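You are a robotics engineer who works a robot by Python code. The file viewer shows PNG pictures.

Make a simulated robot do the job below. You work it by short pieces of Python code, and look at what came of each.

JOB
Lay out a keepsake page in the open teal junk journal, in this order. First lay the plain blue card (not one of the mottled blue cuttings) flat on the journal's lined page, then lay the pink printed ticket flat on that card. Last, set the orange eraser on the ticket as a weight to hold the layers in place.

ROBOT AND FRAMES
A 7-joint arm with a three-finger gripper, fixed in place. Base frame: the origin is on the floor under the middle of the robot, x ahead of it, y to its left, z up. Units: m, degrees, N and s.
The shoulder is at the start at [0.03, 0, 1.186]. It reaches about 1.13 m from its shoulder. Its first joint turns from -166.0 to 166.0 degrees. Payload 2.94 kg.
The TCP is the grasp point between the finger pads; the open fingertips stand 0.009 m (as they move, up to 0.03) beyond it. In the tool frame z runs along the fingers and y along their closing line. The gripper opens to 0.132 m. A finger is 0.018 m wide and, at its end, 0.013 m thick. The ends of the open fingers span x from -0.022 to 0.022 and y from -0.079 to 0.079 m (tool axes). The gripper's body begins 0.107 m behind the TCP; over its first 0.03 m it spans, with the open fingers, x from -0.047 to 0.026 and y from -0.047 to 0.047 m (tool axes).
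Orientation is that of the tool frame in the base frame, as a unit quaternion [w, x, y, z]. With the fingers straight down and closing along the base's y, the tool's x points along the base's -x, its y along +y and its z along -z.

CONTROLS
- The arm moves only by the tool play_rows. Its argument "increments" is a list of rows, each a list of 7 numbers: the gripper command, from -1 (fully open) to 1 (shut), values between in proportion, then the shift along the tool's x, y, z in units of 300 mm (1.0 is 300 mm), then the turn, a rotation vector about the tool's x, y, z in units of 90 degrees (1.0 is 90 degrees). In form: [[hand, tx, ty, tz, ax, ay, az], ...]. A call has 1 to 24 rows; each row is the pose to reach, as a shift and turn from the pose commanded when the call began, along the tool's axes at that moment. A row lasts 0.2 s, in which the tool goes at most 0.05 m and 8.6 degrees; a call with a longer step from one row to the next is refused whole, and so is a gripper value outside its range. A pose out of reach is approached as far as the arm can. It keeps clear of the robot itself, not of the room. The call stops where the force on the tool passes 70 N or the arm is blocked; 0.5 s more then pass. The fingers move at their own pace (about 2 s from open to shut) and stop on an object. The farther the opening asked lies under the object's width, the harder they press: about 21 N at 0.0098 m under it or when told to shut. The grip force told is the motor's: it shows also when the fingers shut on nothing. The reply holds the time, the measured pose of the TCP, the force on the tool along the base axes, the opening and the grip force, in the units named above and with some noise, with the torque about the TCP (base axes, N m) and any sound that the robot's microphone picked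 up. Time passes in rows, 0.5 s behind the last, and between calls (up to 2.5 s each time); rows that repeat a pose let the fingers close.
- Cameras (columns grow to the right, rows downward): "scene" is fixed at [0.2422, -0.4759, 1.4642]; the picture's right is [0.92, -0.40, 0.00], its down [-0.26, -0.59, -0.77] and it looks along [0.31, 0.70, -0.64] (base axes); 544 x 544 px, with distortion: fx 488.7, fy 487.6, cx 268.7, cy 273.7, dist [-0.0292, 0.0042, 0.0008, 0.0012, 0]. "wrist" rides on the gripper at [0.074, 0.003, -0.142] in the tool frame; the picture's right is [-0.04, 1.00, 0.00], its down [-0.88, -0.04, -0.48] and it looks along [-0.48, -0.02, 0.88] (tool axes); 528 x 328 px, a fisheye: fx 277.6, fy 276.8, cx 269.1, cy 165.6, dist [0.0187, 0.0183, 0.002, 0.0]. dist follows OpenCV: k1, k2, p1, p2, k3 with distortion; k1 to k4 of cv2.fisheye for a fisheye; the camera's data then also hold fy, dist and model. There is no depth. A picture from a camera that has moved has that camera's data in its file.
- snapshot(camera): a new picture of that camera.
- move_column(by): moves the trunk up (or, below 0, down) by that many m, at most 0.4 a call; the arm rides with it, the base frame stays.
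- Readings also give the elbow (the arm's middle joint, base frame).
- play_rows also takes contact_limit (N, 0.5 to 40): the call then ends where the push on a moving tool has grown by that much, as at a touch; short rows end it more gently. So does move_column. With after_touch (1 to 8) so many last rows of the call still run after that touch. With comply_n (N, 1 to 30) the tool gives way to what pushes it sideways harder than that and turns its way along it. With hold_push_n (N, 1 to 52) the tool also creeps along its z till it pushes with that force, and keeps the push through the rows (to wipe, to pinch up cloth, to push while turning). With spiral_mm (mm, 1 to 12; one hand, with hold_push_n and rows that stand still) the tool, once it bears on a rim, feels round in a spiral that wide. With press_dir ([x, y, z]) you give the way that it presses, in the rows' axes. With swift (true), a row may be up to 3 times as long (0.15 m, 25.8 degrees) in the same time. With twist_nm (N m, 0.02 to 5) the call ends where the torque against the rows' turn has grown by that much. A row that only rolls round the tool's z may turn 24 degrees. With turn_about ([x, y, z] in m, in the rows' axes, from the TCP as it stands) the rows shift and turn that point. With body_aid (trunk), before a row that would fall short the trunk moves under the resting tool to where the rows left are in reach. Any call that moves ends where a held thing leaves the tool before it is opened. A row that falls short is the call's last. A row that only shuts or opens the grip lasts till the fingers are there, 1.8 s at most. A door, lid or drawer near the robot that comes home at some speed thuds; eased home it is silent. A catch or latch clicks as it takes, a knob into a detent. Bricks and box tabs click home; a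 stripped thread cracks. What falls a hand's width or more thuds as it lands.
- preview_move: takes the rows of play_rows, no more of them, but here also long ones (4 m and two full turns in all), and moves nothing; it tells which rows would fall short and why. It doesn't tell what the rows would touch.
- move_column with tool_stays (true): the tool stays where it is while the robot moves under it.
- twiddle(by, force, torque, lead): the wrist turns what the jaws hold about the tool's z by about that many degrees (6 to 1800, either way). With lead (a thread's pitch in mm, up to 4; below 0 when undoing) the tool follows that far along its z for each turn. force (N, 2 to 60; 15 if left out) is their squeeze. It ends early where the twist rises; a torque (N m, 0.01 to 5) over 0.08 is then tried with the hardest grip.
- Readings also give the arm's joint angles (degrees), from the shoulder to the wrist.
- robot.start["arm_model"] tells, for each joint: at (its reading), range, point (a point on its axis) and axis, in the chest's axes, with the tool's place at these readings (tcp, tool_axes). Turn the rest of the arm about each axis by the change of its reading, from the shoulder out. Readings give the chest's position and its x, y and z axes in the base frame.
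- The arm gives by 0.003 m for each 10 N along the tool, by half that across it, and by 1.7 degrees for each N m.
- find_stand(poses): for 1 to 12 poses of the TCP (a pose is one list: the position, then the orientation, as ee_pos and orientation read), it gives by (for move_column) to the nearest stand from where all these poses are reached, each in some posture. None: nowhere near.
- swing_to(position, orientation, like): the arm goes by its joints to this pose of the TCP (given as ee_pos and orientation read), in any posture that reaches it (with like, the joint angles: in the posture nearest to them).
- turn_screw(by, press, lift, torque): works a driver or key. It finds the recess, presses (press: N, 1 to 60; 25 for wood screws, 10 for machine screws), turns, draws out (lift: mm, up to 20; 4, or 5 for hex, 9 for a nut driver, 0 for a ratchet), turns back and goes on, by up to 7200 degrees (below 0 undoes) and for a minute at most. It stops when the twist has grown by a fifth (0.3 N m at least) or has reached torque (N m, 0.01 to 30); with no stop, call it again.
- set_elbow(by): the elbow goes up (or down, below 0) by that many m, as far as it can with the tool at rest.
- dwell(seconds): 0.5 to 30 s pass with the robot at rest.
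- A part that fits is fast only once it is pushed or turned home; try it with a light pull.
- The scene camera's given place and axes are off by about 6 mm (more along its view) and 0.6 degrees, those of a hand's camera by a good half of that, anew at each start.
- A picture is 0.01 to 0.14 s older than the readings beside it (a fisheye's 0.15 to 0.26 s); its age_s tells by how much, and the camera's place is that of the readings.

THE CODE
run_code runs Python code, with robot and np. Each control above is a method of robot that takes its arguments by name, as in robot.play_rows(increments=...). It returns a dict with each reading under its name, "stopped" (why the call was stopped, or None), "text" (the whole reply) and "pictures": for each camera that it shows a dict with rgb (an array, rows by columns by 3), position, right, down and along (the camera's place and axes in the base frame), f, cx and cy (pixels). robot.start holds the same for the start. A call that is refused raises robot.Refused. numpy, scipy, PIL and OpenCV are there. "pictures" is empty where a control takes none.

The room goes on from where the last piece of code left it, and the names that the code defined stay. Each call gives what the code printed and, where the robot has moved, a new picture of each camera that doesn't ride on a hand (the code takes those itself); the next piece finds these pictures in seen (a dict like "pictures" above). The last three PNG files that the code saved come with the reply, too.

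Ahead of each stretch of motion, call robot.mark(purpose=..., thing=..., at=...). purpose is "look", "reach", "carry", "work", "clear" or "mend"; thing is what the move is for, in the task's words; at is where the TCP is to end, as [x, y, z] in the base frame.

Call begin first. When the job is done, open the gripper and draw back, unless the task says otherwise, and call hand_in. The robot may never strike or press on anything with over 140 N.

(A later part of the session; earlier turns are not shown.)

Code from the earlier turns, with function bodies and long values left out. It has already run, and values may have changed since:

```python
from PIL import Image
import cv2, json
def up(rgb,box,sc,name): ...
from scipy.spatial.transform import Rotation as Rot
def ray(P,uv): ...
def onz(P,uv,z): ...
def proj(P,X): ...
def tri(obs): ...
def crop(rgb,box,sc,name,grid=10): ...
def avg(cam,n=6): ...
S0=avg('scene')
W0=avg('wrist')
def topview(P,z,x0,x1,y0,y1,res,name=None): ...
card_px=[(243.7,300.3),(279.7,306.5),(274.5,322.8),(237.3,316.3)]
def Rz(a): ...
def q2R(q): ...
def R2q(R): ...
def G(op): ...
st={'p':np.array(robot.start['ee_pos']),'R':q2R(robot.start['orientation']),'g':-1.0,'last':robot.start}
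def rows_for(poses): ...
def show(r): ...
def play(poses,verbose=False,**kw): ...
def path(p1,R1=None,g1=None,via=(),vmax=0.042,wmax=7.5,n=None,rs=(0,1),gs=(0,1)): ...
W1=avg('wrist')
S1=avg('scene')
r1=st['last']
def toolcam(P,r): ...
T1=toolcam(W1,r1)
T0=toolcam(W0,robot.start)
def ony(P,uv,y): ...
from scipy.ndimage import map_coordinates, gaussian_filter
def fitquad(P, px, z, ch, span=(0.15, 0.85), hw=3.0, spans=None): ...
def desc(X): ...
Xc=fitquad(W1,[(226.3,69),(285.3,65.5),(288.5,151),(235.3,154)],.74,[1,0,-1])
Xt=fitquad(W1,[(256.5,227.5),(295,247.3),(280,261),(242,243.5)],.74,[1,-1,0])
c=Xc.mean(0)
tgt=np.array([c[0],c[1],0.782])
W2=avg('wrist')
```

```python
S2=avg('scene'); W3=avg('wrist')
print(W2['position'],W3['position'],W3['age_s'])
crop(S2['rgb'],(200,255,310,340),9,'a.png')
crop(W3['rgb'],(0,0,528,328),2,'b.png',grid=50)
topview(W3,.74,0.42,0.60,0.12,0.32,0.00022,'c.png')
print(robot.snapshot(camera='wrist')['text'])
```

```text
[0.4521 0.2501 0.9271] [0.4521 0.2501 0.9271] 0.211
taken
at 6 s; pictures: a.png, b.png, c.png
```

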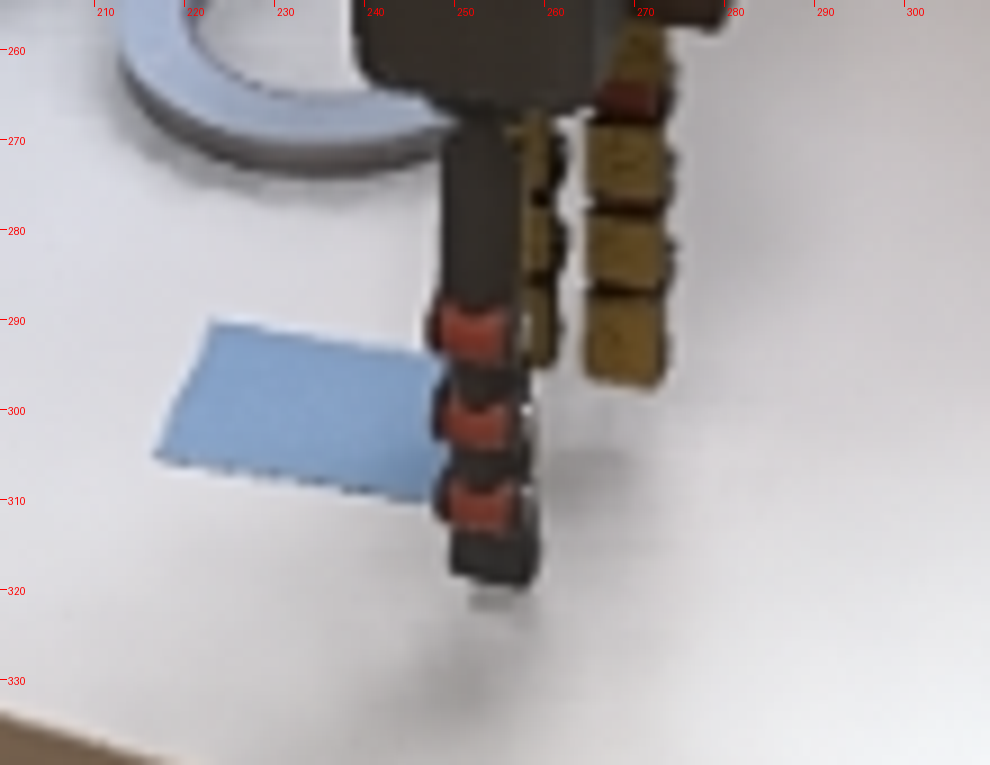

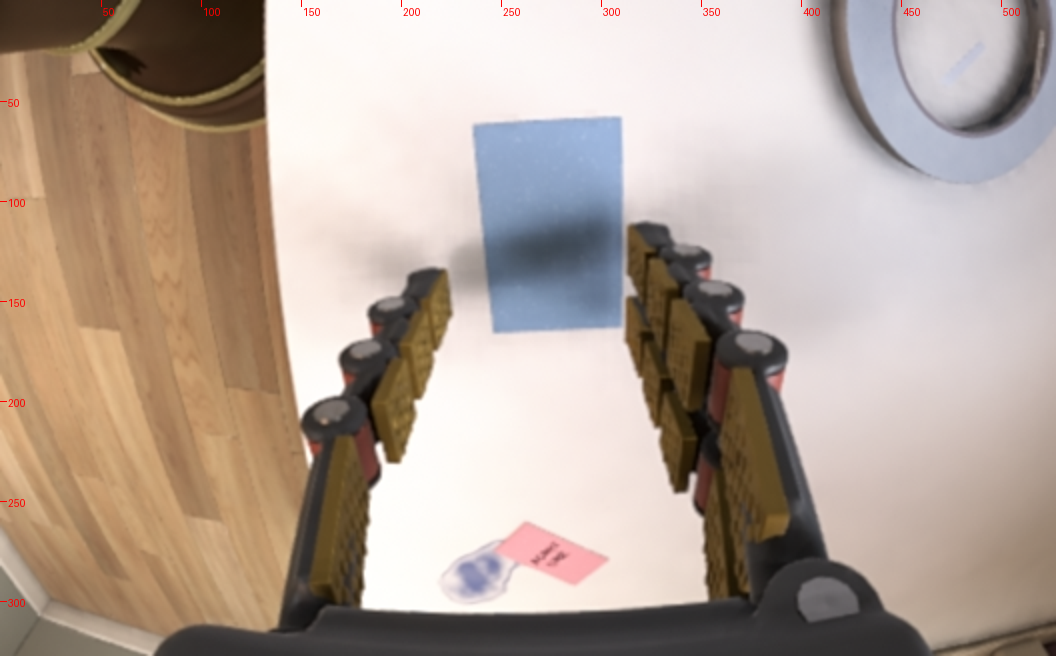

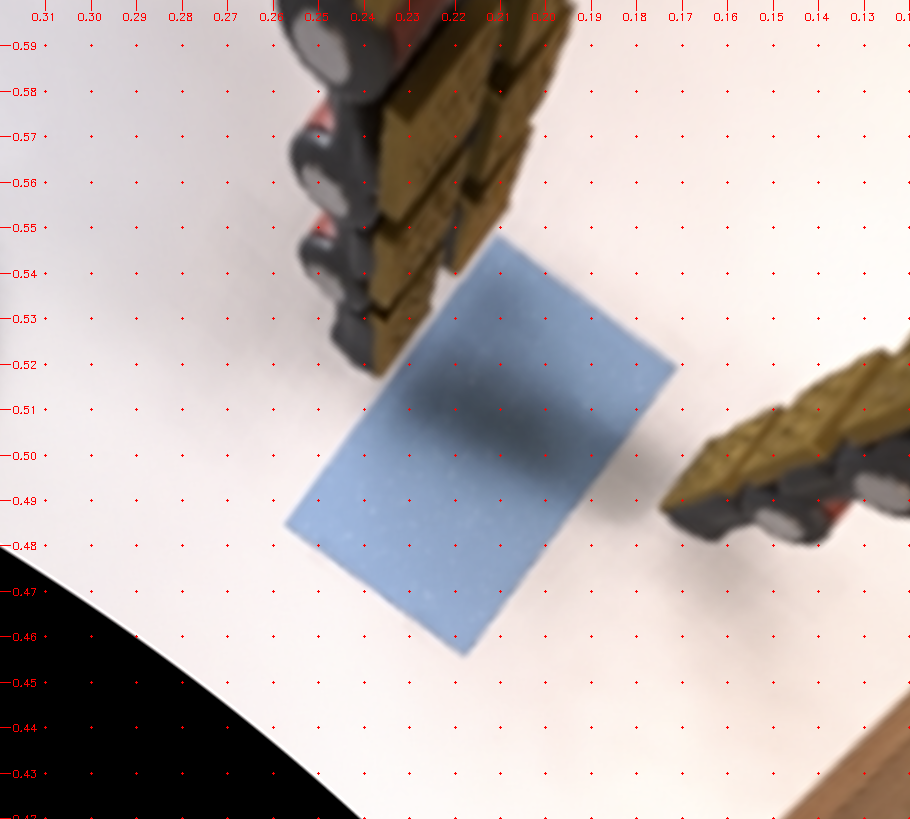

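```python
r3=robot.dwell(seconds=0.8); show(r3)
S3=avg('scene'); W3=avg('wrist')
crop(S3['rgb'],(190,255,300,340),9,'a.png')
crop(W3['rgb'],(0,0,528,328),2,'b.png',grid=50)
topview(W3,.74,0.42,0.60,0.14,0.34,0.00022,'c.png')
```

```text
t 6.6 pos [0.5098, 0.2031, 0.7854] yaw 53.1 z [-0.0032 -0.0032 -1.    ] F [-0.2, 0.3, -0.7] M [0.01, 0.0, -0.05] open 0.0596 grip 0.0 stopped None
at 7 s; pictures: scene, a.png, b.png, c.png
```

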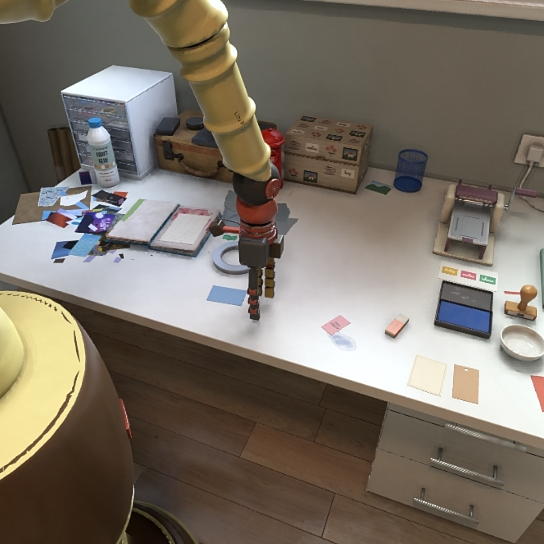

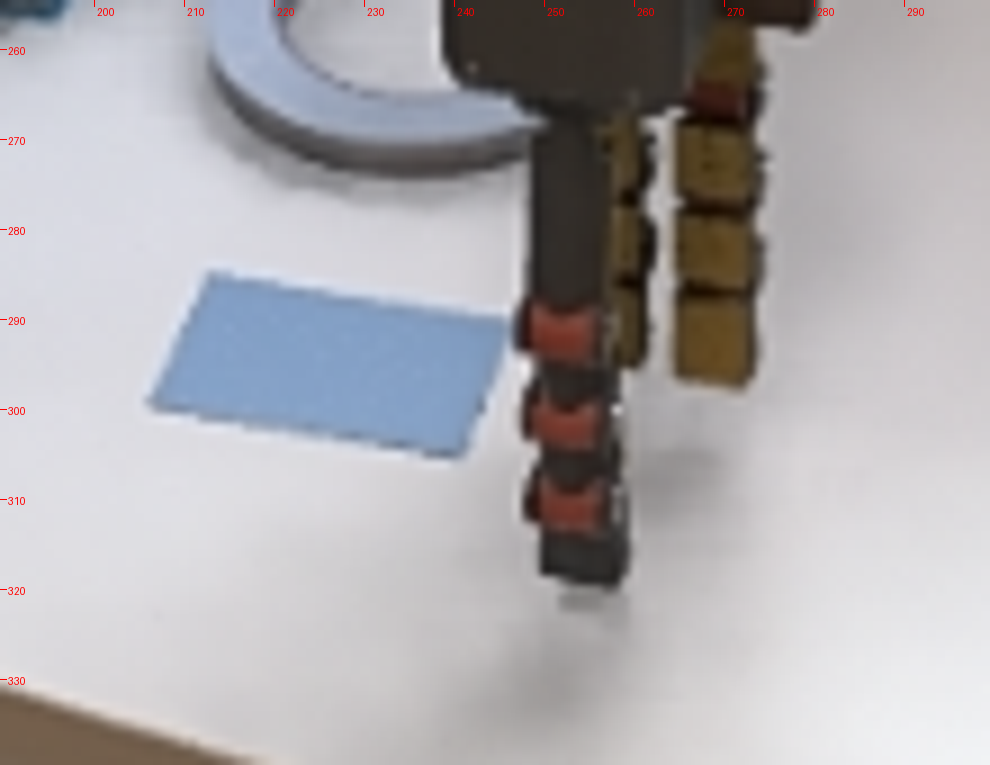

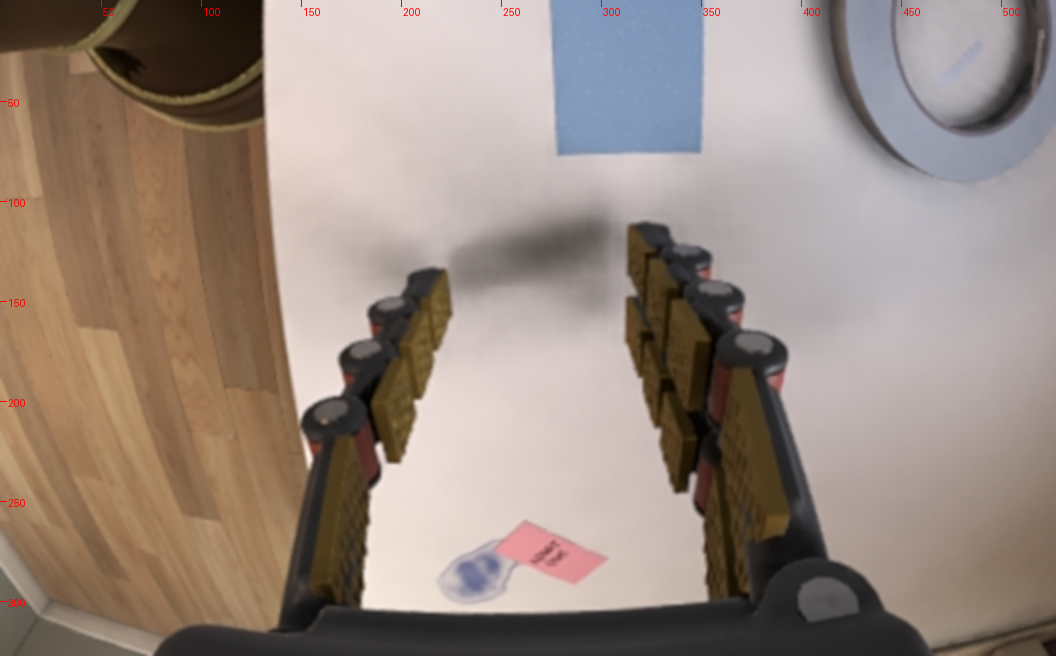

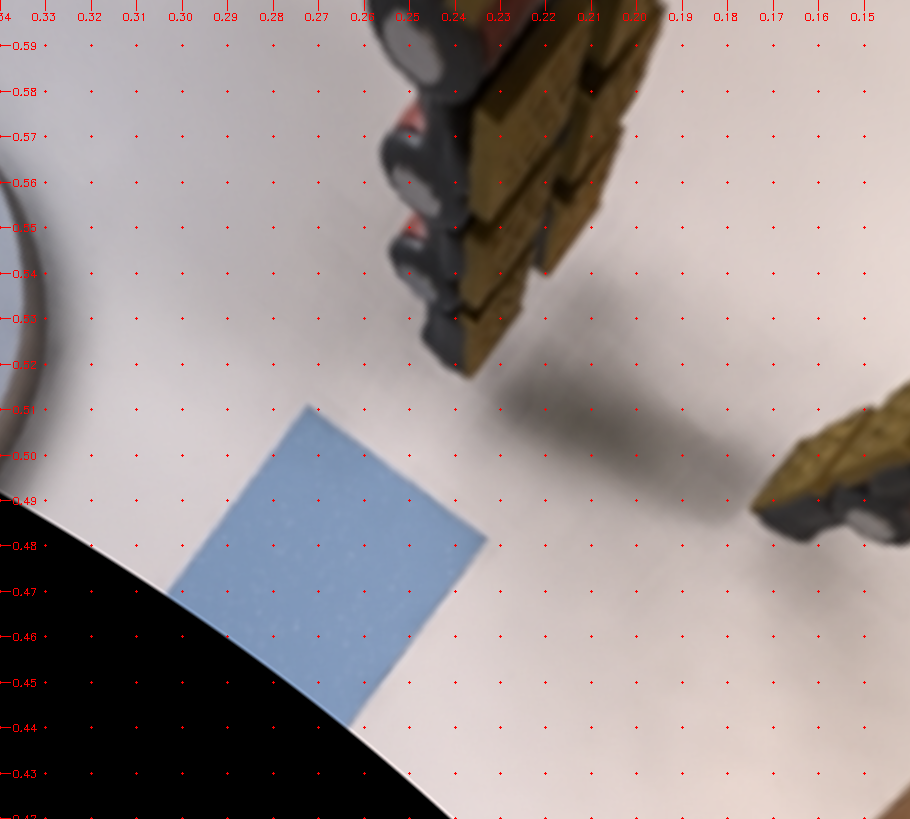

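```python
Xs0=fitquad(S0,card_px,.74,[1,0,-1],hw=2.5); desc(Xs0)
Xs3=fitquad(S3,[(212.7,284.5),(247,290),(241,305.5),(205.7,299.3)],.74,[1,0,-1],hw=2.5); desc(Xs3)
c=Xc.mean(0)+Xs3.mean(0)-Xs0.mean(0); print(c)
def sync(r=None,pos=True,rot=False):
    r=r or st['last']
    if pos: st['p']=np.array(r['ee_pos'])
    if rot: st['R']=q2R(r['orientation'])
sync(r3)
c=np.array([0.4645,0.2763,.74])*0.5+c*0.5
tgt=np.array([c[0],c[1],0.778])
robot.mark(purpose='reach',thing='plain blue card',at=[c[0],c[1],0.767])
r4=play(path(tgt,via=[[c[0],c[1],0.79]],vmax=0.025))
W4=avg('wrist'); crop(W4['rgb'],(170,50,370,230),5,'a.png')
```

```text
centre [0.5192 0.2102 0.74  ] sides [0.0803 0.0502 0.079  0.0497] angles [142.9  51.9 142.6  53.3]
centre [0.4745 0.2862 0.74  ] sides [0.0803 0.0495 0.0787 0.0498] angles [143.2  51.8 143.4  53.6]
[0.4641 0.2775 0.74  ]
t 8.1 pos [0.4641, 0.2762, 0.7775] yaw 53.1 z [-0.0019 -0.0057 -1.    ] F [0.1, 0.1, 0.5] M [-0.02, 0.01, -0.03] open 0.0596 grip 0.0 stopped None
at 8 s; pictures: scene, a.png
```

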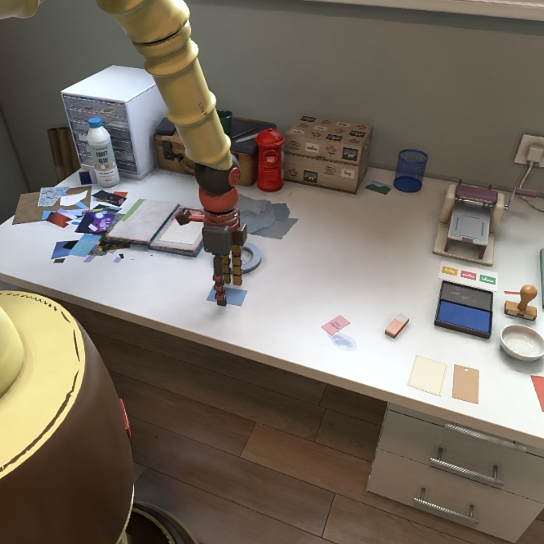

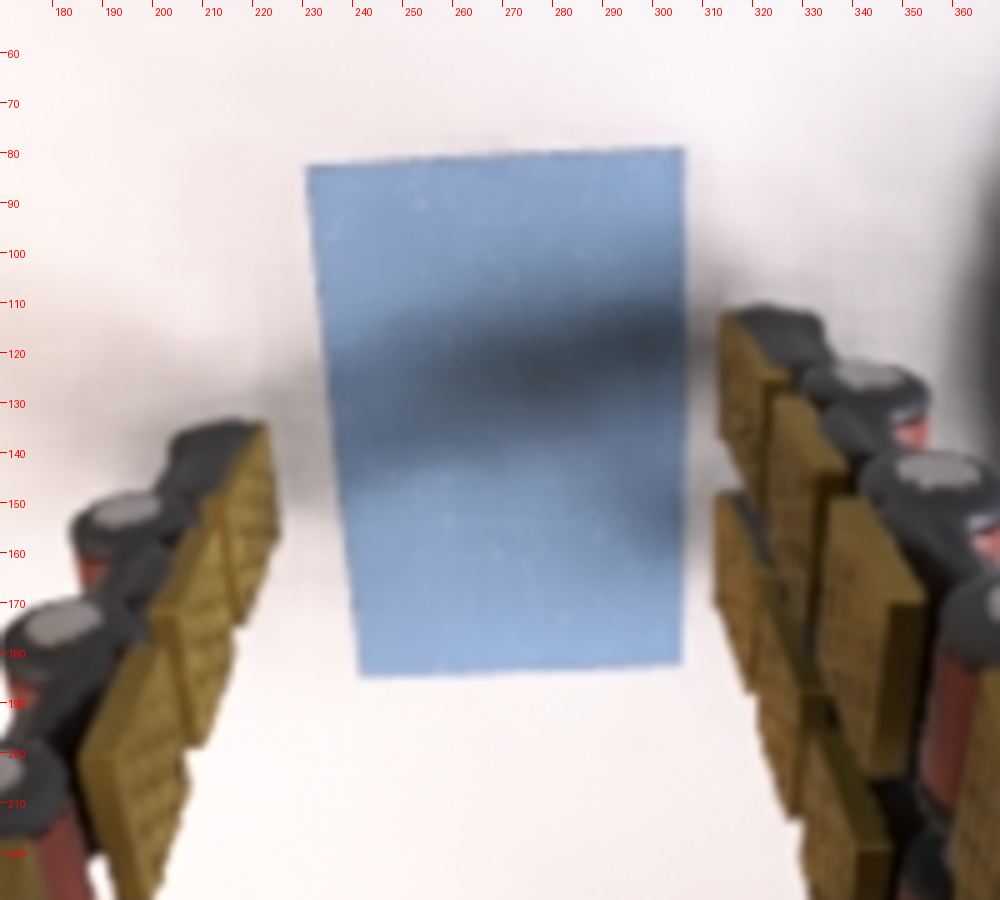

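```python
X4=fitquad(W4,[(230.7,82.3),(306.5,78.7),(305.8,182.3),(241.3,184.7)],.74,[1,0,-1]); desc(X4)
T4=toolcam(W4,r4); 
tips=onz(T4,[(222.5,134),(225.5,157),(313.5,111.8),(313,137),(312.7,148),(312,170.5)],0.027); print(tips)
c=X4.mean(0)
ym=(tips[:2,1].mean()+tips[2:,1].mean())/2; print('mid',ym)
c=c-Rz(53.2).apply([0,ym,0]); print(c)
sync(r4)
zm=np.array([-0.003,-0.0047,-1]); zm/=np.linalg.norm(zm)
st['R']=Rot.from_rotvec(np.cross([0,0,-1],zm))*Rz(53.1)
print(st['R'].apply([0,0,1]))
R=Rz(53.2)
zs=np.r_[0.774,0.771,np.arange(0.769,0.7575,-0.0015)]
ps=[([c[0],c[1],z],R,G(0.060)) for z in zs]
robot.mark(purpose='reach',thing='plain blue card',at=[c[0],c[1],0.767])
r5=play(ps,contact_limit=3)
W5=avg('wrist'); crop(W5['rgb'],(170,50,370,230),5,'a.png')
```

```text
centre [0.4644 0.2772 0.74  ] sides [0.0499 0.0792 0.0494 0.0791] angles [ 53.5 143.2  53.4 143.6]
[[ 0.008  -0.031   0.027 ]
 [-0.0092 -0.0309  0.027 ]
 [ 0.0208  0.0289  0.027 ]
 [ 0.0032  0.029   0.027 ]
 [-0.0049  0.029   0.027 ]
 [-0.0225  0.029   0.027 ]]
mid -0.0009893029809398598
[0.465 0.278 0.74 ]
[-0.003  -0.0047 -1.    ]
t 9.6 pos [0.4636, 0.2781, 0.7688] yaw 53.1 z [ 0.0006  0.0019 -1.    ] F [-0.2, 0.3, -1.0] M [0.02, -0.02, 0.0] open 0.0596 grip 0.1 stopped stopped in row 5: the force on the tool changed by as much as was asked; the commanded pose now lies on the row's line, as far along as the tool got
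time: 9.6
ee_pos: [0.4636, 0.2781, 0.7688]
orientation: [0.0, 0.317, 0.949, 0.001]
wrist_force: [-0.2, 0.3, -1.0]
moment: [0.02, -0.02, 0.0]
opening: 0.0596
finger_force: 0.1
joint angles: [-32.5, 27.2, 44.9, 87.7, 0.2, 19.8, 69.3]
elbow: [0.3039, 0.1772, 1.4153]
joints allow a turn about the tool's z of: [100.0, -240.0]
trunk travel left (down, up): [-0.25, 0.29]
chest position: [0.0047, 0.0043, 1.1849]
chest axes: [[1.0, 0.0, -0.0043], [0.0, 1.0, -0.0033], [0.0043, 0.0033, 1.0]]
stopped in row 5: the force on the tool changed by as much as was asked; the commanded pose now lies on the row's line, as far along as the tool got
at 10 s; pictures: scene, a.png
```

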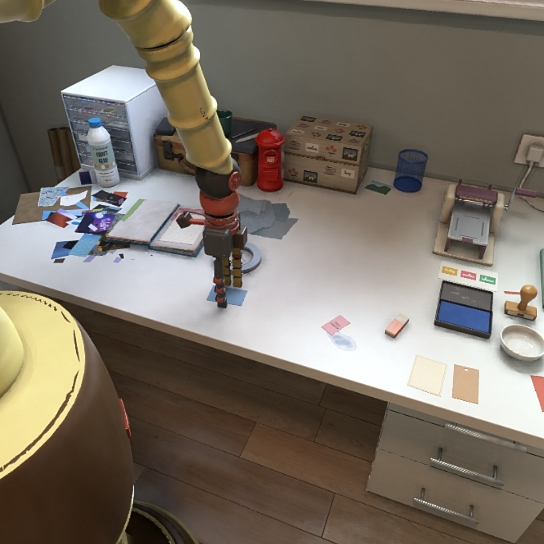

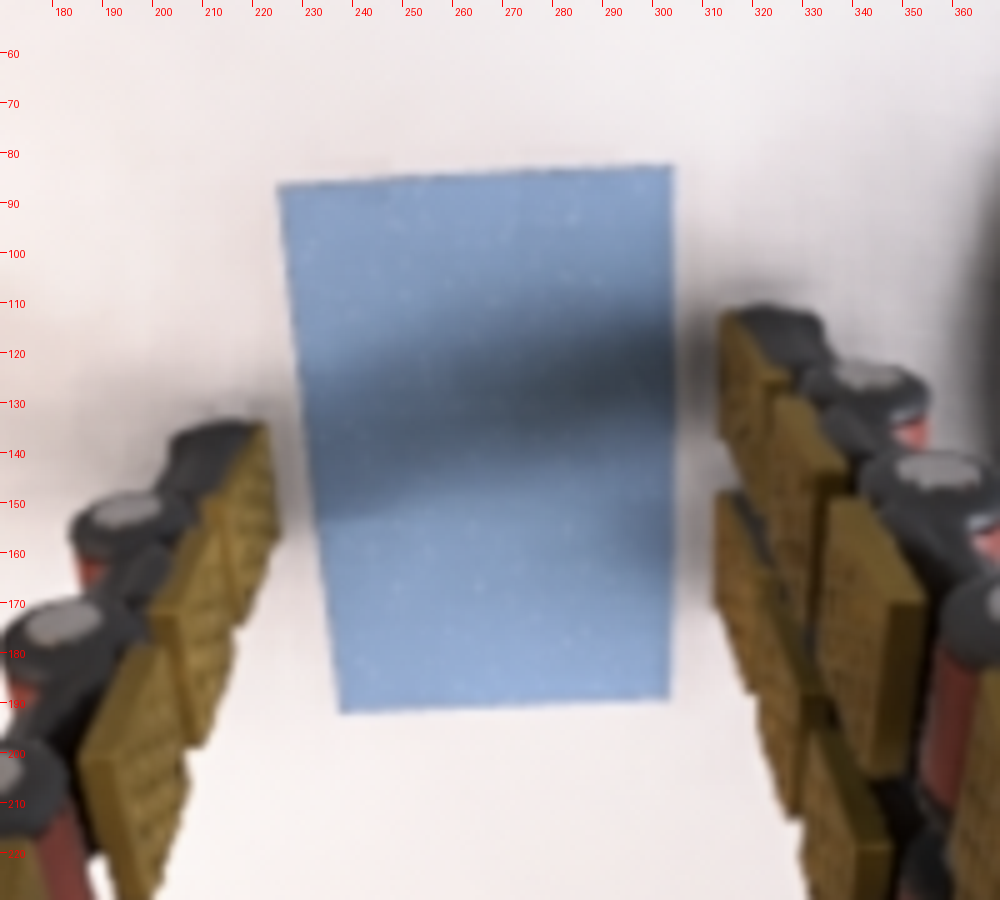

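```python
def cop(r):
    R=q2R(r['orientation']).inv(); F=R.apply(r['wrist_force']); M=R.apply(r['moment'])
    M2=M-np.cross([0,0,0.027],F)
    print('tool F',F,'M',M,'cop x,y',-M2[1]/F[2],M2[0]/F[2])
robot.mark(purpose='reach',thing='plain blue card',at=[c[0],c[1],0.767])
r6=play([(st['p'],st['R'],G(0.060))]*5,True,hold_push_n=6); cop(r6)
```

```text
t 10.7 pos [0.4637, 0.2783, 0.7687] yaw 53.1 z [ 0.  0. -1.] F [-1.6, -0.1, 6.6] M [-0.07, 0.09, 0.02] open 0.0602 grip 0.4 stopped None
time: 10.7
ee_pos: [0.4637, 0.2783, 0.7687]
orientation: [0.0, 0.317, 0.949, 0.0]
wrist_force: [-1.6, -0.1, 6.6]
mean force: [-1.68, 0.12, 5.49]
moment: [-0.07, 0.09, 0.02]
opening: 0.0602
finger_force: 0.4
joint angles: [-32.5, 27.5, 44.8, 87.4, 0.2, 20.0, 69.2]
elbow: [0.3064, 0.177, 1.4146]
joints allow a turn about the tool's z of: [100.0, -240.0]
trunk travel left (down, up): [-0.25, 0.29]
chest position: [0.0031, 0.0036, 1.1858]
chest axes: [[1.0, 0.0, -0.0034], [0.0, 1.0, -0.003], [0.0034, 0.003, 1.0]]
tool F [ 1.2187 -1.0415 -6.6   ] M [ 0.11    0.0299 -0.02  ] cop x,y -0.000461145866157405 -0.012411548139800345
at 11 s; pictures: scene
```

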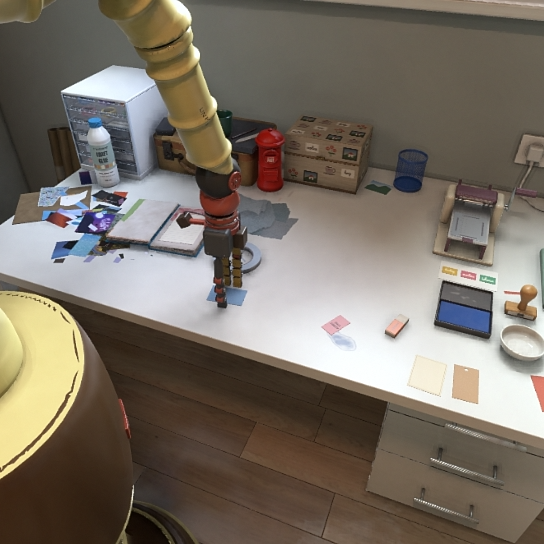

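```python
robot.mark(purpose='reach',thing='plain blue card',at=st['p'].tolist())
r7=play([(st['p'],st['R'],G(o)) for o in (0.056,0.0525,0.049,0.0455,0.0455,0.0455)],True,hold_push_n=5); cop(r7)
W7=avg('wrist'); crop(W7['rgb'],(170,50,370,230),5,'a.png')
```

```text
t 17.3 pos [0.4652, 0.2782, 0.7697] yaw 53.2 z [ 0.0032  0.0032 -1.    ] F [-2.1, 0.1, 3.8] M [-0.08, 0.11, -0.02] open 0.0459 grip 0.1 stopped None
time: 17.3
ee_pos: [0.4652, 0.2782, 0.7697]
orientation: [0.001, 0.316, 0.949, 0.002]
wrist_force: [-2.1, 0.1, 3.8]
mean force: [-0.93, -0.92, 5.3]
moment: [-0.08, 0.11, -0.02]
opening: 0.0459
finger_force: 0.1
joint angles: [-32.4, 27.2, 44.8, 87.7, 0.5, 19.7, 68.8]
elbow: [0.3086, 0.1763, 1.414]
joints allow a turn about the tool's z of: [100.0, -240.0]
trunk travel left (down, up): [-0.25, 0.29]
chest position: [0.0026, 0.0028, 1.1856]
chest axes: [[1.0, 0.0, -0.0039], [0.0, 1.0, -0.0032], [0.0039, 0.0032, 1.0]]
tool F [ 1.7383 -1.1621 -3.8063] M [0.13   0.04   0.0201] cop x,y -0.0018237216643705644 -0.025907580048893375
at 17 s; pictures: scene, a.png
```

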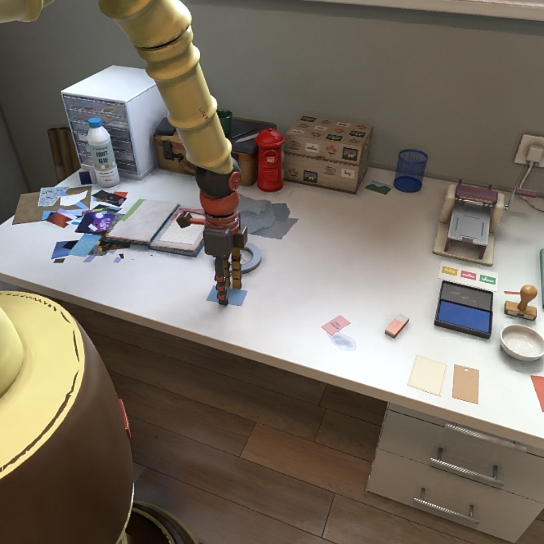

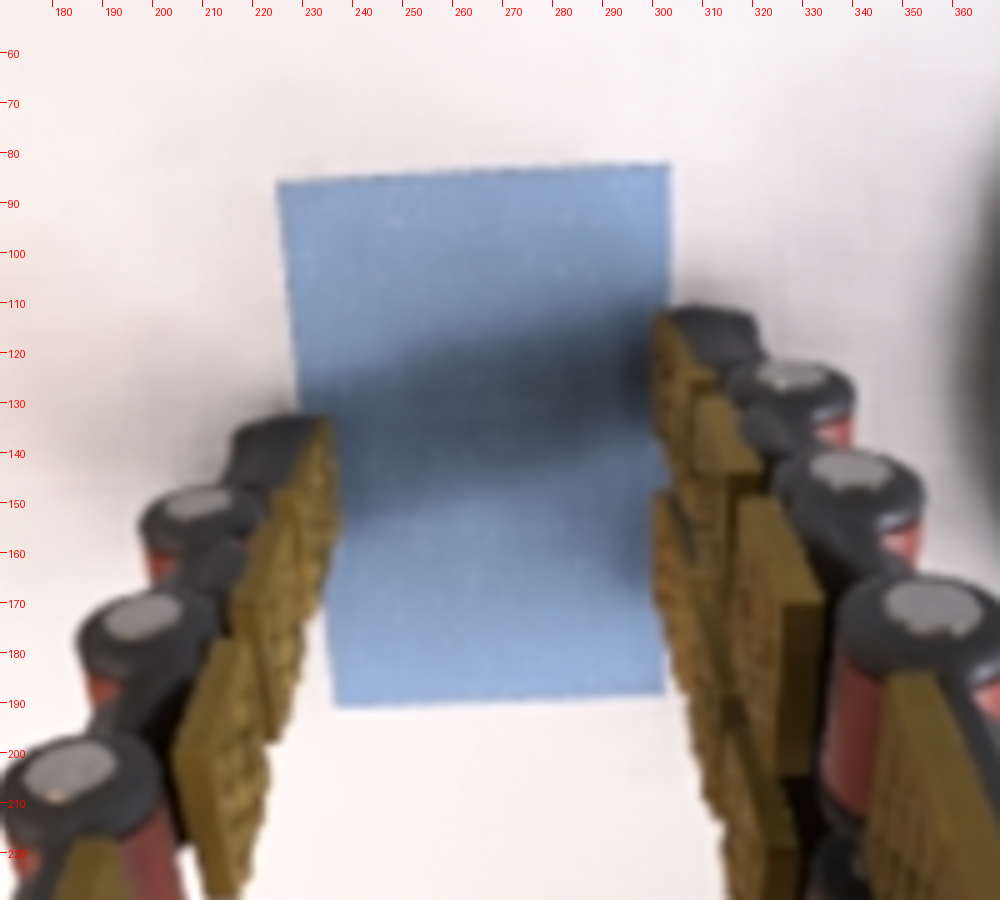

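```python
W7=avg('wrist',16)
def enh(rgb,g=0.6): return (255*(rgb/255.)**g).astype(np.uint8)
def side(ims,box,sc,name,g=0.6):
    L=[]
    for im in ims:
        crop(enh(im,g),box,sc,'t_.jpg'); L.append(np.array(Image.open('t_.jpg')))
    Image.fromarray(np.hstack(L)).save(name)
side([W5['rgb'],W7['rgb']],(195,120,250,185),10,'a.png')
side([W5['rgb'],W7['rgb']],(290,100,345,185),10,'b.png')
S7=avg('scene',16)
side([S3['rgb'],S7['rgb']],(205,270,280,325),8,'c.png')
```

```text
at 17 s; pictures: a.png, b.png, c.png
```

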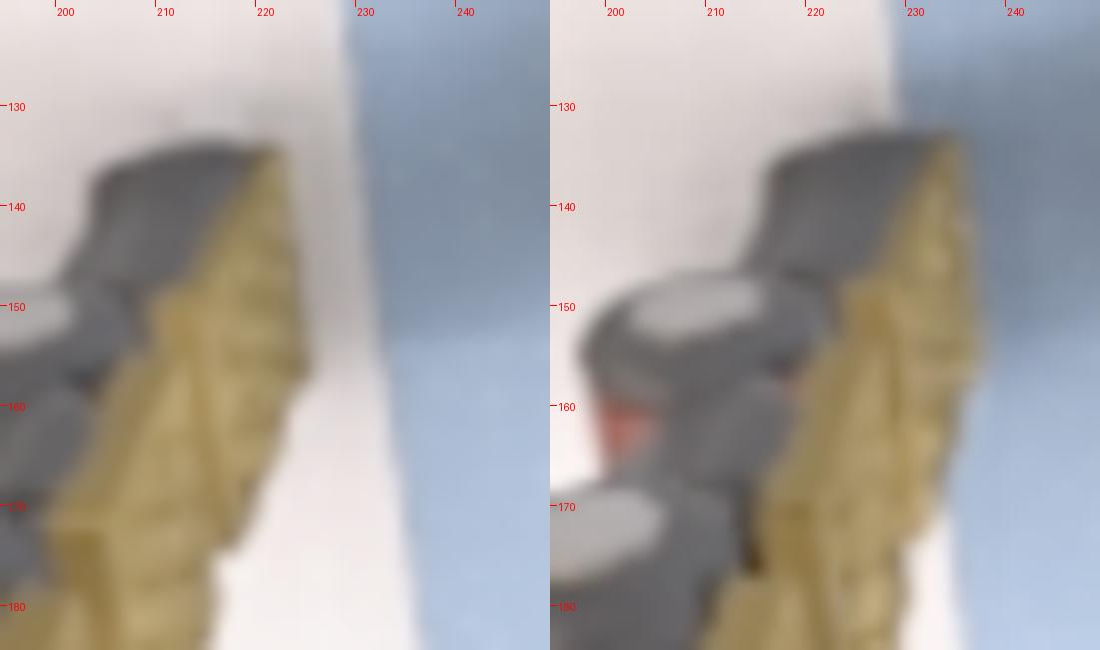

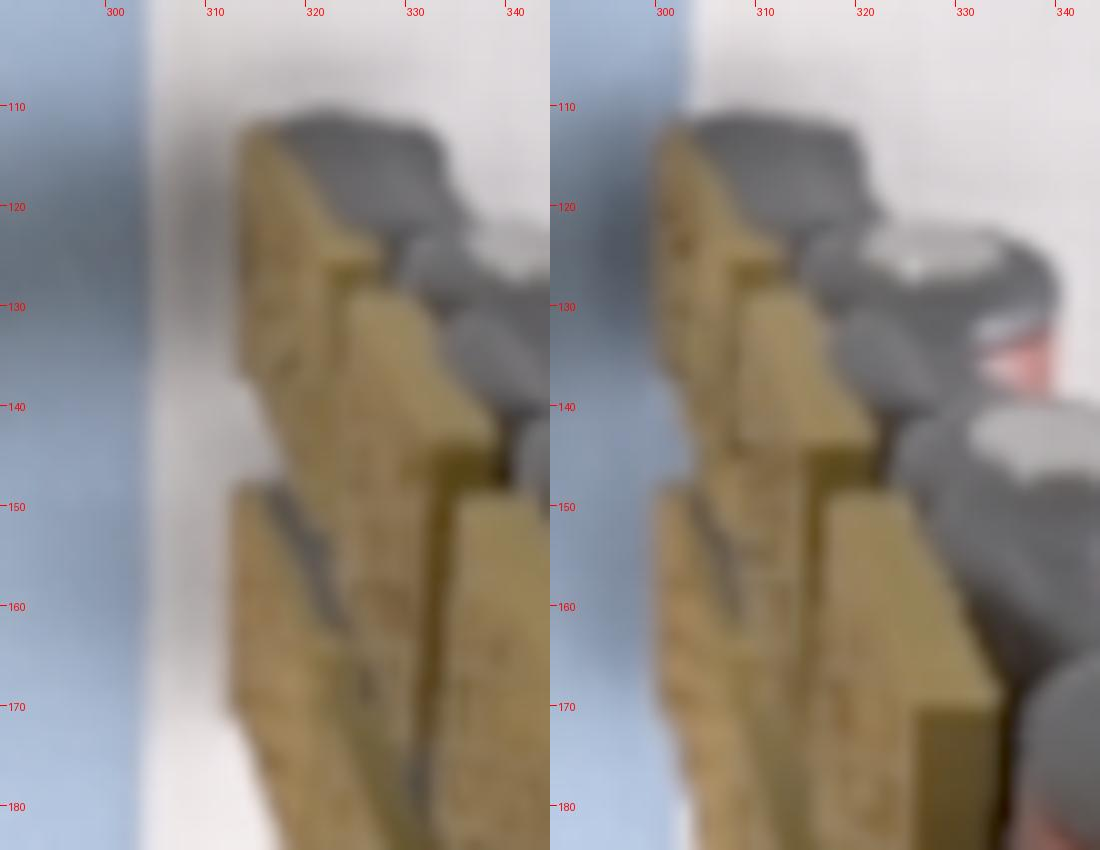

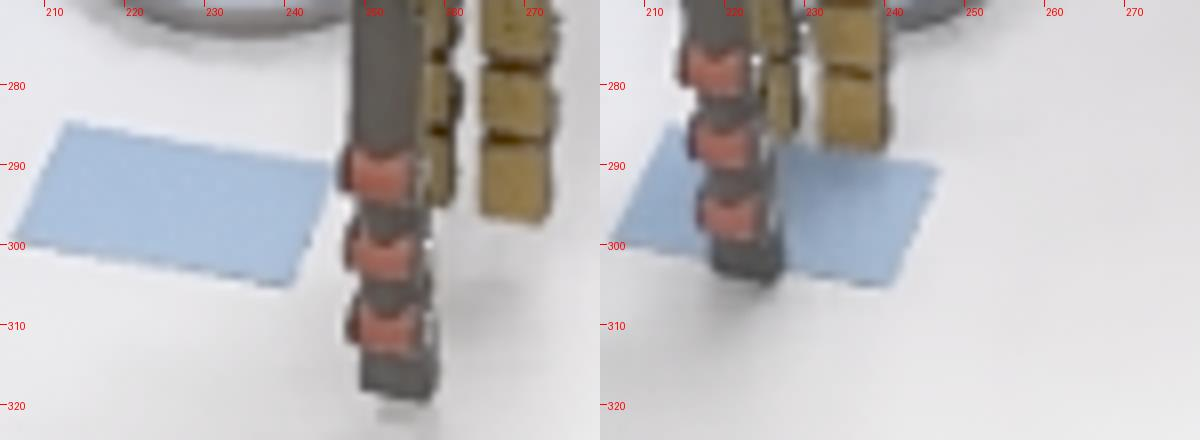

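```python
def onx(P,uv,x):
    d=ray(P,uv); t=(x-P['position'][0])/d[:,0]; return P['position']+d*t[:,None]
Tn=dict(T1); Tn['position']=np.array([0.074,0.0035,-0.1425]); 
for k in ('right','down','along'): Tn[k]=(T0[k]+T1[k]+T4[k])/3
print(onx(Tn,[(313.3,111.7),(322.3,126),(324,129),(332.5,144),(335,149),(347.5,170)],0.0215))
print(onx(Tn,[(300,111.7),(307.5,126),(308.5,129),(315.5,144),(317,149),(326,170)],0.0215))
print(onx(Tn,[(222.7,134),(213.5,149.5),(204.5,172.5)],0.0085))
print(onx(Tn,[(235.7,132.7),(228.5,148),(221,170.5)],0.0085))
for z in (0.026,0.028,0.03):
    print(z)
    desc(fitquad(Tn|{'rgb':W5['rgb']},[(225,86),(304.5,82.3),(303.5,189),(237.5,192)],z,[1,0,-1]))
crop(enh(W1['rgb'],1.3),(225,55,295,80),15,'a.png')
crop(enh(W7['rgb'],1.3),(220,75,310,100),12,'b.png')
crop(enh(S3['rgb'],1.3),(200,280,255,310),20,'c.png')
```

```text
[[ 0.0215  0.029   0.024 ]
 [ 0.0215  0.0301 -0.0023]
 [ 0.0215  0.0302 -0.0069]
 [ 0.0215  0.0307 -0.0265]
 [ 0.0215  0.0307 -0.032 ]
 [ 0.0215  0.0316 -0.0513]]
[[ 0.0215  0.0207  0.0247]
 [ 0.0215  0.022  -0.0016]
 [ 0.0215  0.022  -0.0062]
 [ 0.0215  0.0227 -0.0259]
 [ 0.0215  0.0226 -0.0313]
 [ 0.0215  0.0231 -0.0506]]
[[ 0.0085 -0.0297  0.0249]
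 [ 0.0085 -0.0315  0.0011]
 [ 0.0085 -0.0313 -0.0257]]
[[ 0.0085 -0.0212  0.0261]
 [ 0.0085 -0.0228  0.0022]
 [ 0.0085 -0.0231 -0.0243]]
0.026
centre [ 0.0009 -0.0005  0.026 ] sides [0.0486 0.0775 0.0485 0.0774] angles [ 89.6 179.6  89.8 179.5]
0.028
centre [ 0.0001 -0.0005  0.028 ] sides [0.0492 0.0784 0.0491 0.0783] angles [ 89.6 179.6  89.8 179.5]
0.03
centre [-0.0008 -0.0006  0.03  ] sides [0.0497 0.0793 0.0496 0.0792] angles [ 89.6 179.6  89.8 179.5]
at 17 s; pictures: a.png, b.png, c.png
```

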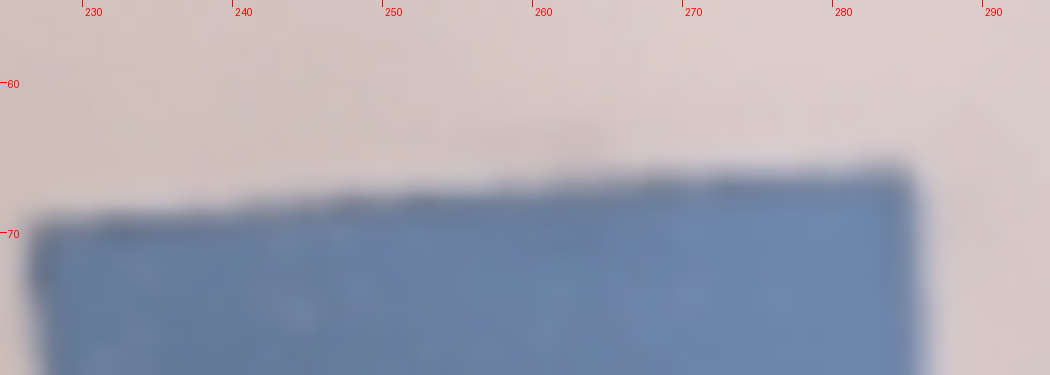

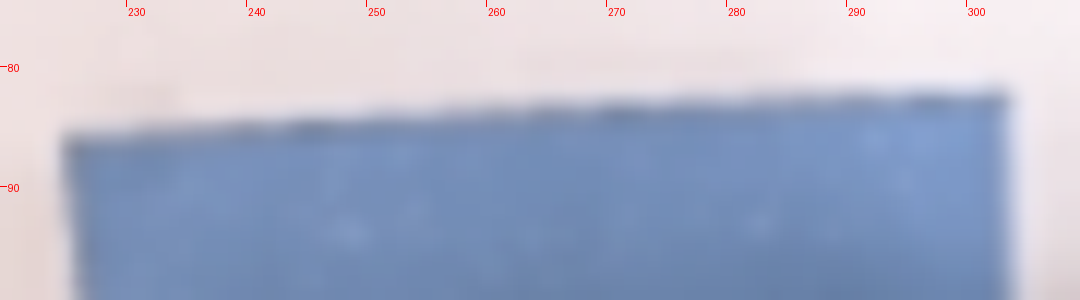

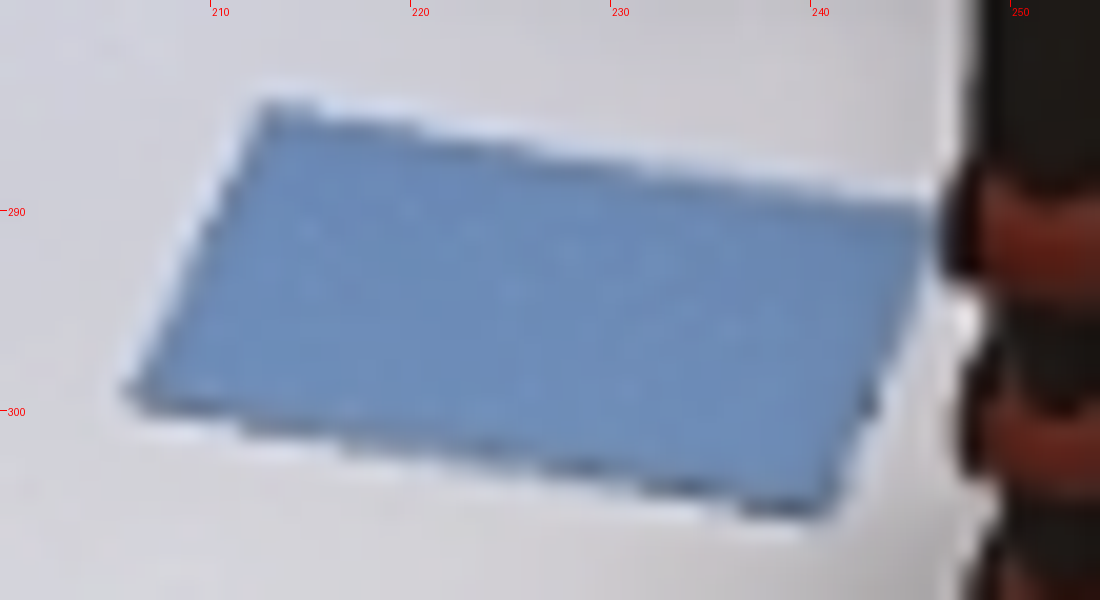

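```python
r8=robot.dwell(seconds=0.5); show(r8); print(r8.get('mean force')); cop(r8)
W8=avg('wrist',12); S8=avg('scene',12)
side([W7['rgb'],W8['rgb']],(200,100,330,200),4,'a.png',g=0.8)
print(onz(Tn,[(161.5,149.5),(168,175),(377,121.5),(374,148),(373,159.5),(369,183)],0.009))
def shift(A,B,box):
    f=lambda I: (I[box[1]:box[3],box[0]:box[2]].astype(np.float32)@np.array([-1,0,1],np.float32))
    w=np.eye(2,3,dtype=np.float32)
    _,w=cv2.findTransformECC(f(A),f(B),w,cv2.MOTION_TRANSLATION,(3,100,1e-6),None,1); return w[:,2]
print('left end',shift(S3['rgb'],S8['rgb'],(202,290,213,304)))
print('right end',shift(S3['rgb'],S8['rgb'],(234,294,246,309)))
sp=[(0.15,0.85),(0.04,0.2),(0.15,0.85),(0.8,0.96)]
for Wx in (W5,W7,W8):
    X=fitquad(Tn|{'rgb':Wx['rgb']},[(225,86),(304,82.3),(303,188.5),(237,191.5)],0.03,[1,0,-1],spans=sp); desc(X)
```

```text
t 17.9 pos [0.4652, 0.278, 0.7695] yaw 53.3 z [ 0.0044  0.007  -1.    ] F [-1.0, 0.9, 3.2] M [-0.07, 0.03, 0.0] open 0.0459 grip 0.3 stopped None
[-0.36, 0.48, 3.78]
tool F [ 1.3417  0.1497 -3.198 ] M [ 0.074  -0.0178 -0.0001] cop x,y -0.016897122882865302 -0.024417165909678712
[[ 0.0068 -0.0674  0.009 ]
 [-0.0119 -0.067   0.009 ]
 [ 0.0196  0.0662  0.009 ]
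 [ 0.0019  0.0663  0.009 ]
 [-0.0062  0.0667  0.009 ]
 [-0.024   0.0664  0.009 ]]
left end [-0.0162  0.0639]
right end [0.2245 0.2486]
centre [-0.0008 -0.0006  0.03  ] sides [0.0496 0.0793 0.05   0.0792] angles [ 89.6 179.4  89.8 179.7]
centre [-0.0002 -0.0012  0.03  ] sides [0.0495 0.0788 0.0494 0.0787] angles [89.9  0.2 89.9  0.2]
centre [-0.0005 -0.0013  0.03  ] sides [0.0494 0.0791 0.0501 0.079 ] angles [ 89.8 179.3  89.9 179.8]
at 18 s; pictures: scene, a.png
```

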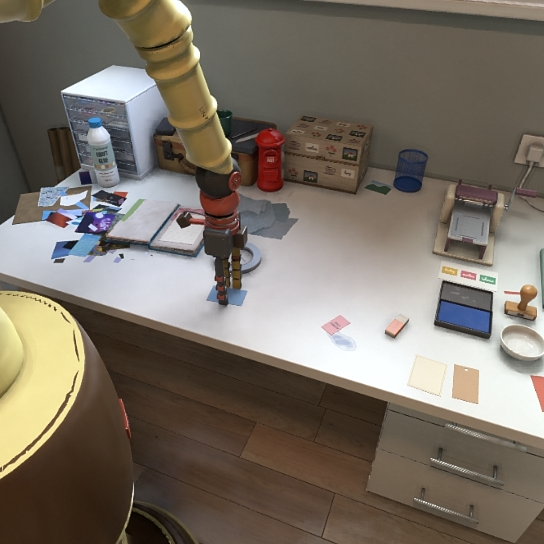

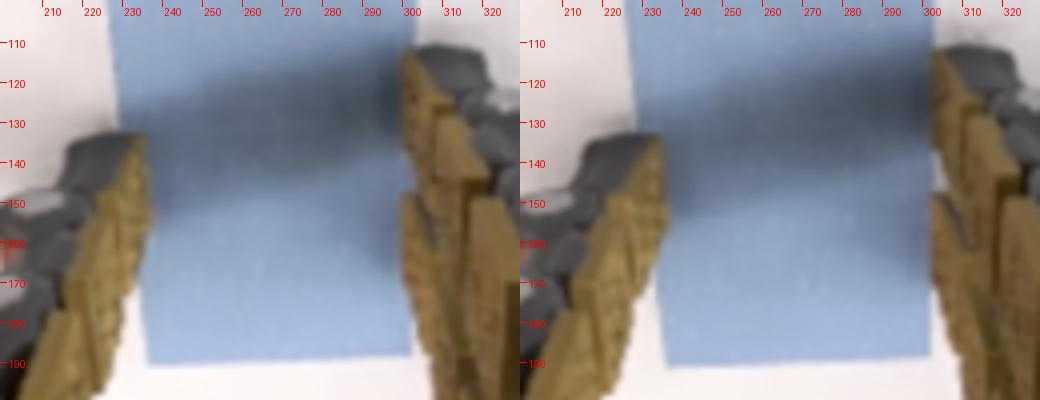

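```python
ZD=0.739
def edgepts(P,rows,c0,c1):
    I=gaussian_filter(P['rgb'][...,2].astype(float),0.7); E=[]
    for v in rows:
        g=np.gradient(I[v])[c0:c1]; i=np.argmax(g); lo=max(i-2,0); w=np.clip(g[lo:i+3],0,None)**2
        E.append((c0+(np.arange(lo,lo+len(w))@w)/w.sum(),v))
    return onz(P,E,ZD)
def linefit(Y):
    Y=Y[:,:2]
    for it in range(3):
        m=Y.mean(0); d=np.linalg.svd(Y-m)[2][0]; n=np.array([-d[1],d[0]]); n*=np.sign(n[0]); res=(Y-m)@n
        Y=Y[np.abs(res)<max(0.0007,2*res.std())]
    return m,n,res.std()
allE=[]
for P in (W1,W3,W4,W8):
    E=edgepts(P,range(5,175,5),85,165); m,n,s=linefit(E); print(m,np.degrees(np.arctan2(n[1],n[0])),n@m,s, E[0],E[-1]); allE.append(E)
m,n,s=linefit(np.vstack(allE)); print(m,n,np.degrees(np.arctan2(n[1],n[0])),n@m,s)
print(onz(S0,[(230,343),(285,360),(100,305)],ZD)[:,:2]@n)
crop(W8['rgb'],(0,0,528,328),2,'a.png',grid=50)
```

```text
[0.4255 0.1397] 45.21332911358445 0.3989555644528665 0.00011662006643197652 [0.3716 0.193  0.739 ] [0.485  0.0805 0.739 ]
[0.4182 0.1481] 45.248704964293616 0.3995411679508066 8.558463342776612e-05 [0.3744 0.1914 0.739 ] [0.4665 0.1    0.739 ]
[0.3578 0.2088] 45.60674874491065 0.3995013844568183 7.920395408442802e-05 [0.314  0.2517 0.739 ] [0.4061 0.1613 0.739 ]
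[0.3558 0.2103] 45.323470323094696 0.39973788616872813 7.253923010504204e-05 [0.3138 0.2519 0.739 ] [0.4021 0.1644 0.739 ]
[0.3894 0.1767] [0.7075 0.7067] 44.96707314538614 0.40032371619527457 0.00032364744256661436
[0.4134 0.4124 0.4096]
at 18 s; pictures: a.png
```

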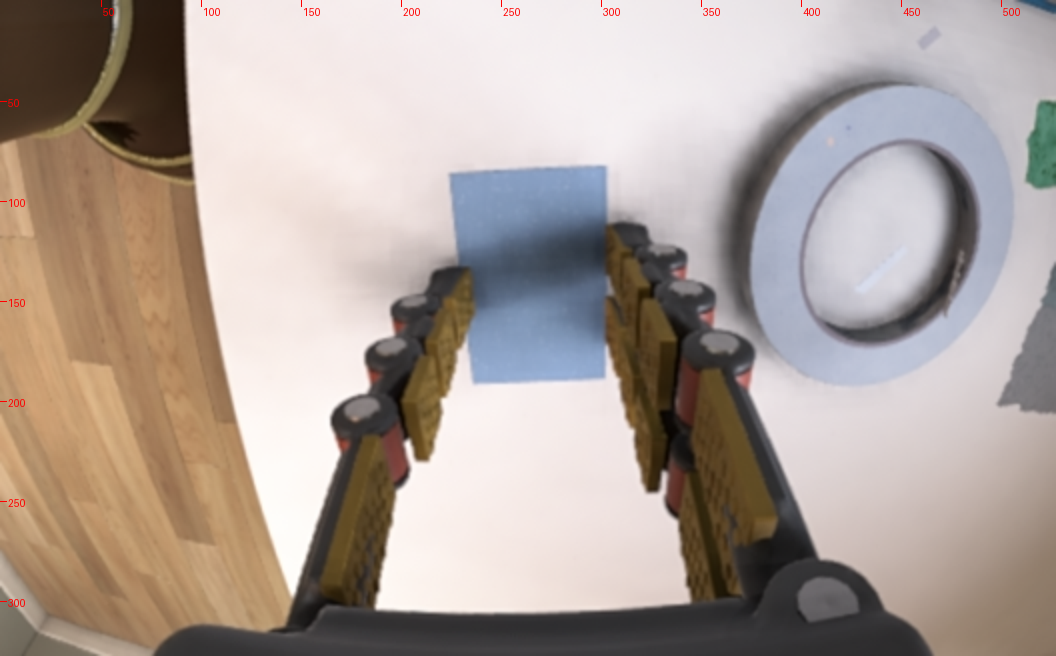

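```python
N=np.array([1,1,0])/2**.5; Tt=np.array([1,-1,0])/2**.5; DE=0.400
def dt(d,t,z): return N*d+Tt*t+np.array([0,0,z])
sync(r8)
cardc=X4.mean(0); Rc=Rz(53.3)
p_press=cardc+Rc.apply([-0.013,0.0007,0]); p_press[2]=0.7697
chk=[(p_press,Rc,0),(dt(0.47,0.15,0.77),Rz(95),0),(dt(0.421,0.16,0.77),Rz(135),0),(dt(0.375,0.16,0.763),Rz(135),0),(dt(0.375,0.16,0.82),Rz(135),0)]
print(robot.preview_move(increments=rows_for(chk))['text'])
robot.mark(purpose='mend',thing='plain blue card',at=p_press.tolist())
p0=st['p'].copy(); up_=np.array([0,0,1.])
ps=[(p0+up_*0.004,Rc,G(0.0455)),(p0+(p_press-p0)*0.25+up_*0.007,Rc,G(0.036)),(p0+(p_press-p0)*0.55+up_*0.008,Rc,G(0.026)),(p0+(p_press-p0)*0.85+up_*0.008,Rc,G(0.018)),(p_press+up_*0.007,Rc,G(0.018)),(p_press+up_*0.005,Rc,G(0.018))]
r9=play(ps)
ps=[(p_press+up_*z,Rc,G(0.018)) for z in (0.003,0.0015,0.0,-0.0015,-0.003,-0.0045)]
r10=play(ps,contact_limit=2.5)
W10=avg('wrist'); crop(W10['rgb'],(170,50,370,230),5,'a.png')
```

```text
every row is in reach
t 19.4 pos [0.4728, 0.27, 0.7739] yaw 53.3 z [-0.0006  0.0044 -1.    ] F [0.1, -0.6, -0.3] M [-0.04, 0.03, -0.01] open 0.0175 grip 0.1 stopped None
t 20.9 pos [0.4755, 0.2705, 0.7692] yaw 53.3 z [ 0.0013  0.0038 -1.    ] F [-0.2, 1.0, 1.0] M [0.01, 0.01, 0.01] open 0.0169 grip 0.1 stopped stopped in row 5: the force on the tool changed by as much as was asked; the commanded pose now lies on the row's line, as far along as the tool got
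time: 20.9
ee_pos: [0.4755, 0.2705, 0.7692]
orientation: [0.0, 0.315, 0.949, 0.002]
wrist_force: [-0.2, 1.0, 1.0]
moment: [0.01, 0.01, 0.01]
opening: 0.0169
finger_force: 0.1
joint angles: [-31.1, 27.7, 44.5, 87.0, 0.4, 20.3, 67.6]
elbow: [0.313, 0.1729, 1.4143]
joints allow a turn about the tool's z of: [100.0, -240.0]
trunk travel left (down, up): [-0.25, 0.29]
chest position: [0.0047, 0.0043, 1.1856]
chest axes: [[1.0, 0.0, -0.0044], [0.0, 1.0, -0.0034], [0.0044, 0.0034, 1.0]]
stopped in row 5: the force on the tool changed by as much as was asked; the commanded pose now lies on the row's line, as far along as the tool got
at 21 s; pictures: scene, a.png
```

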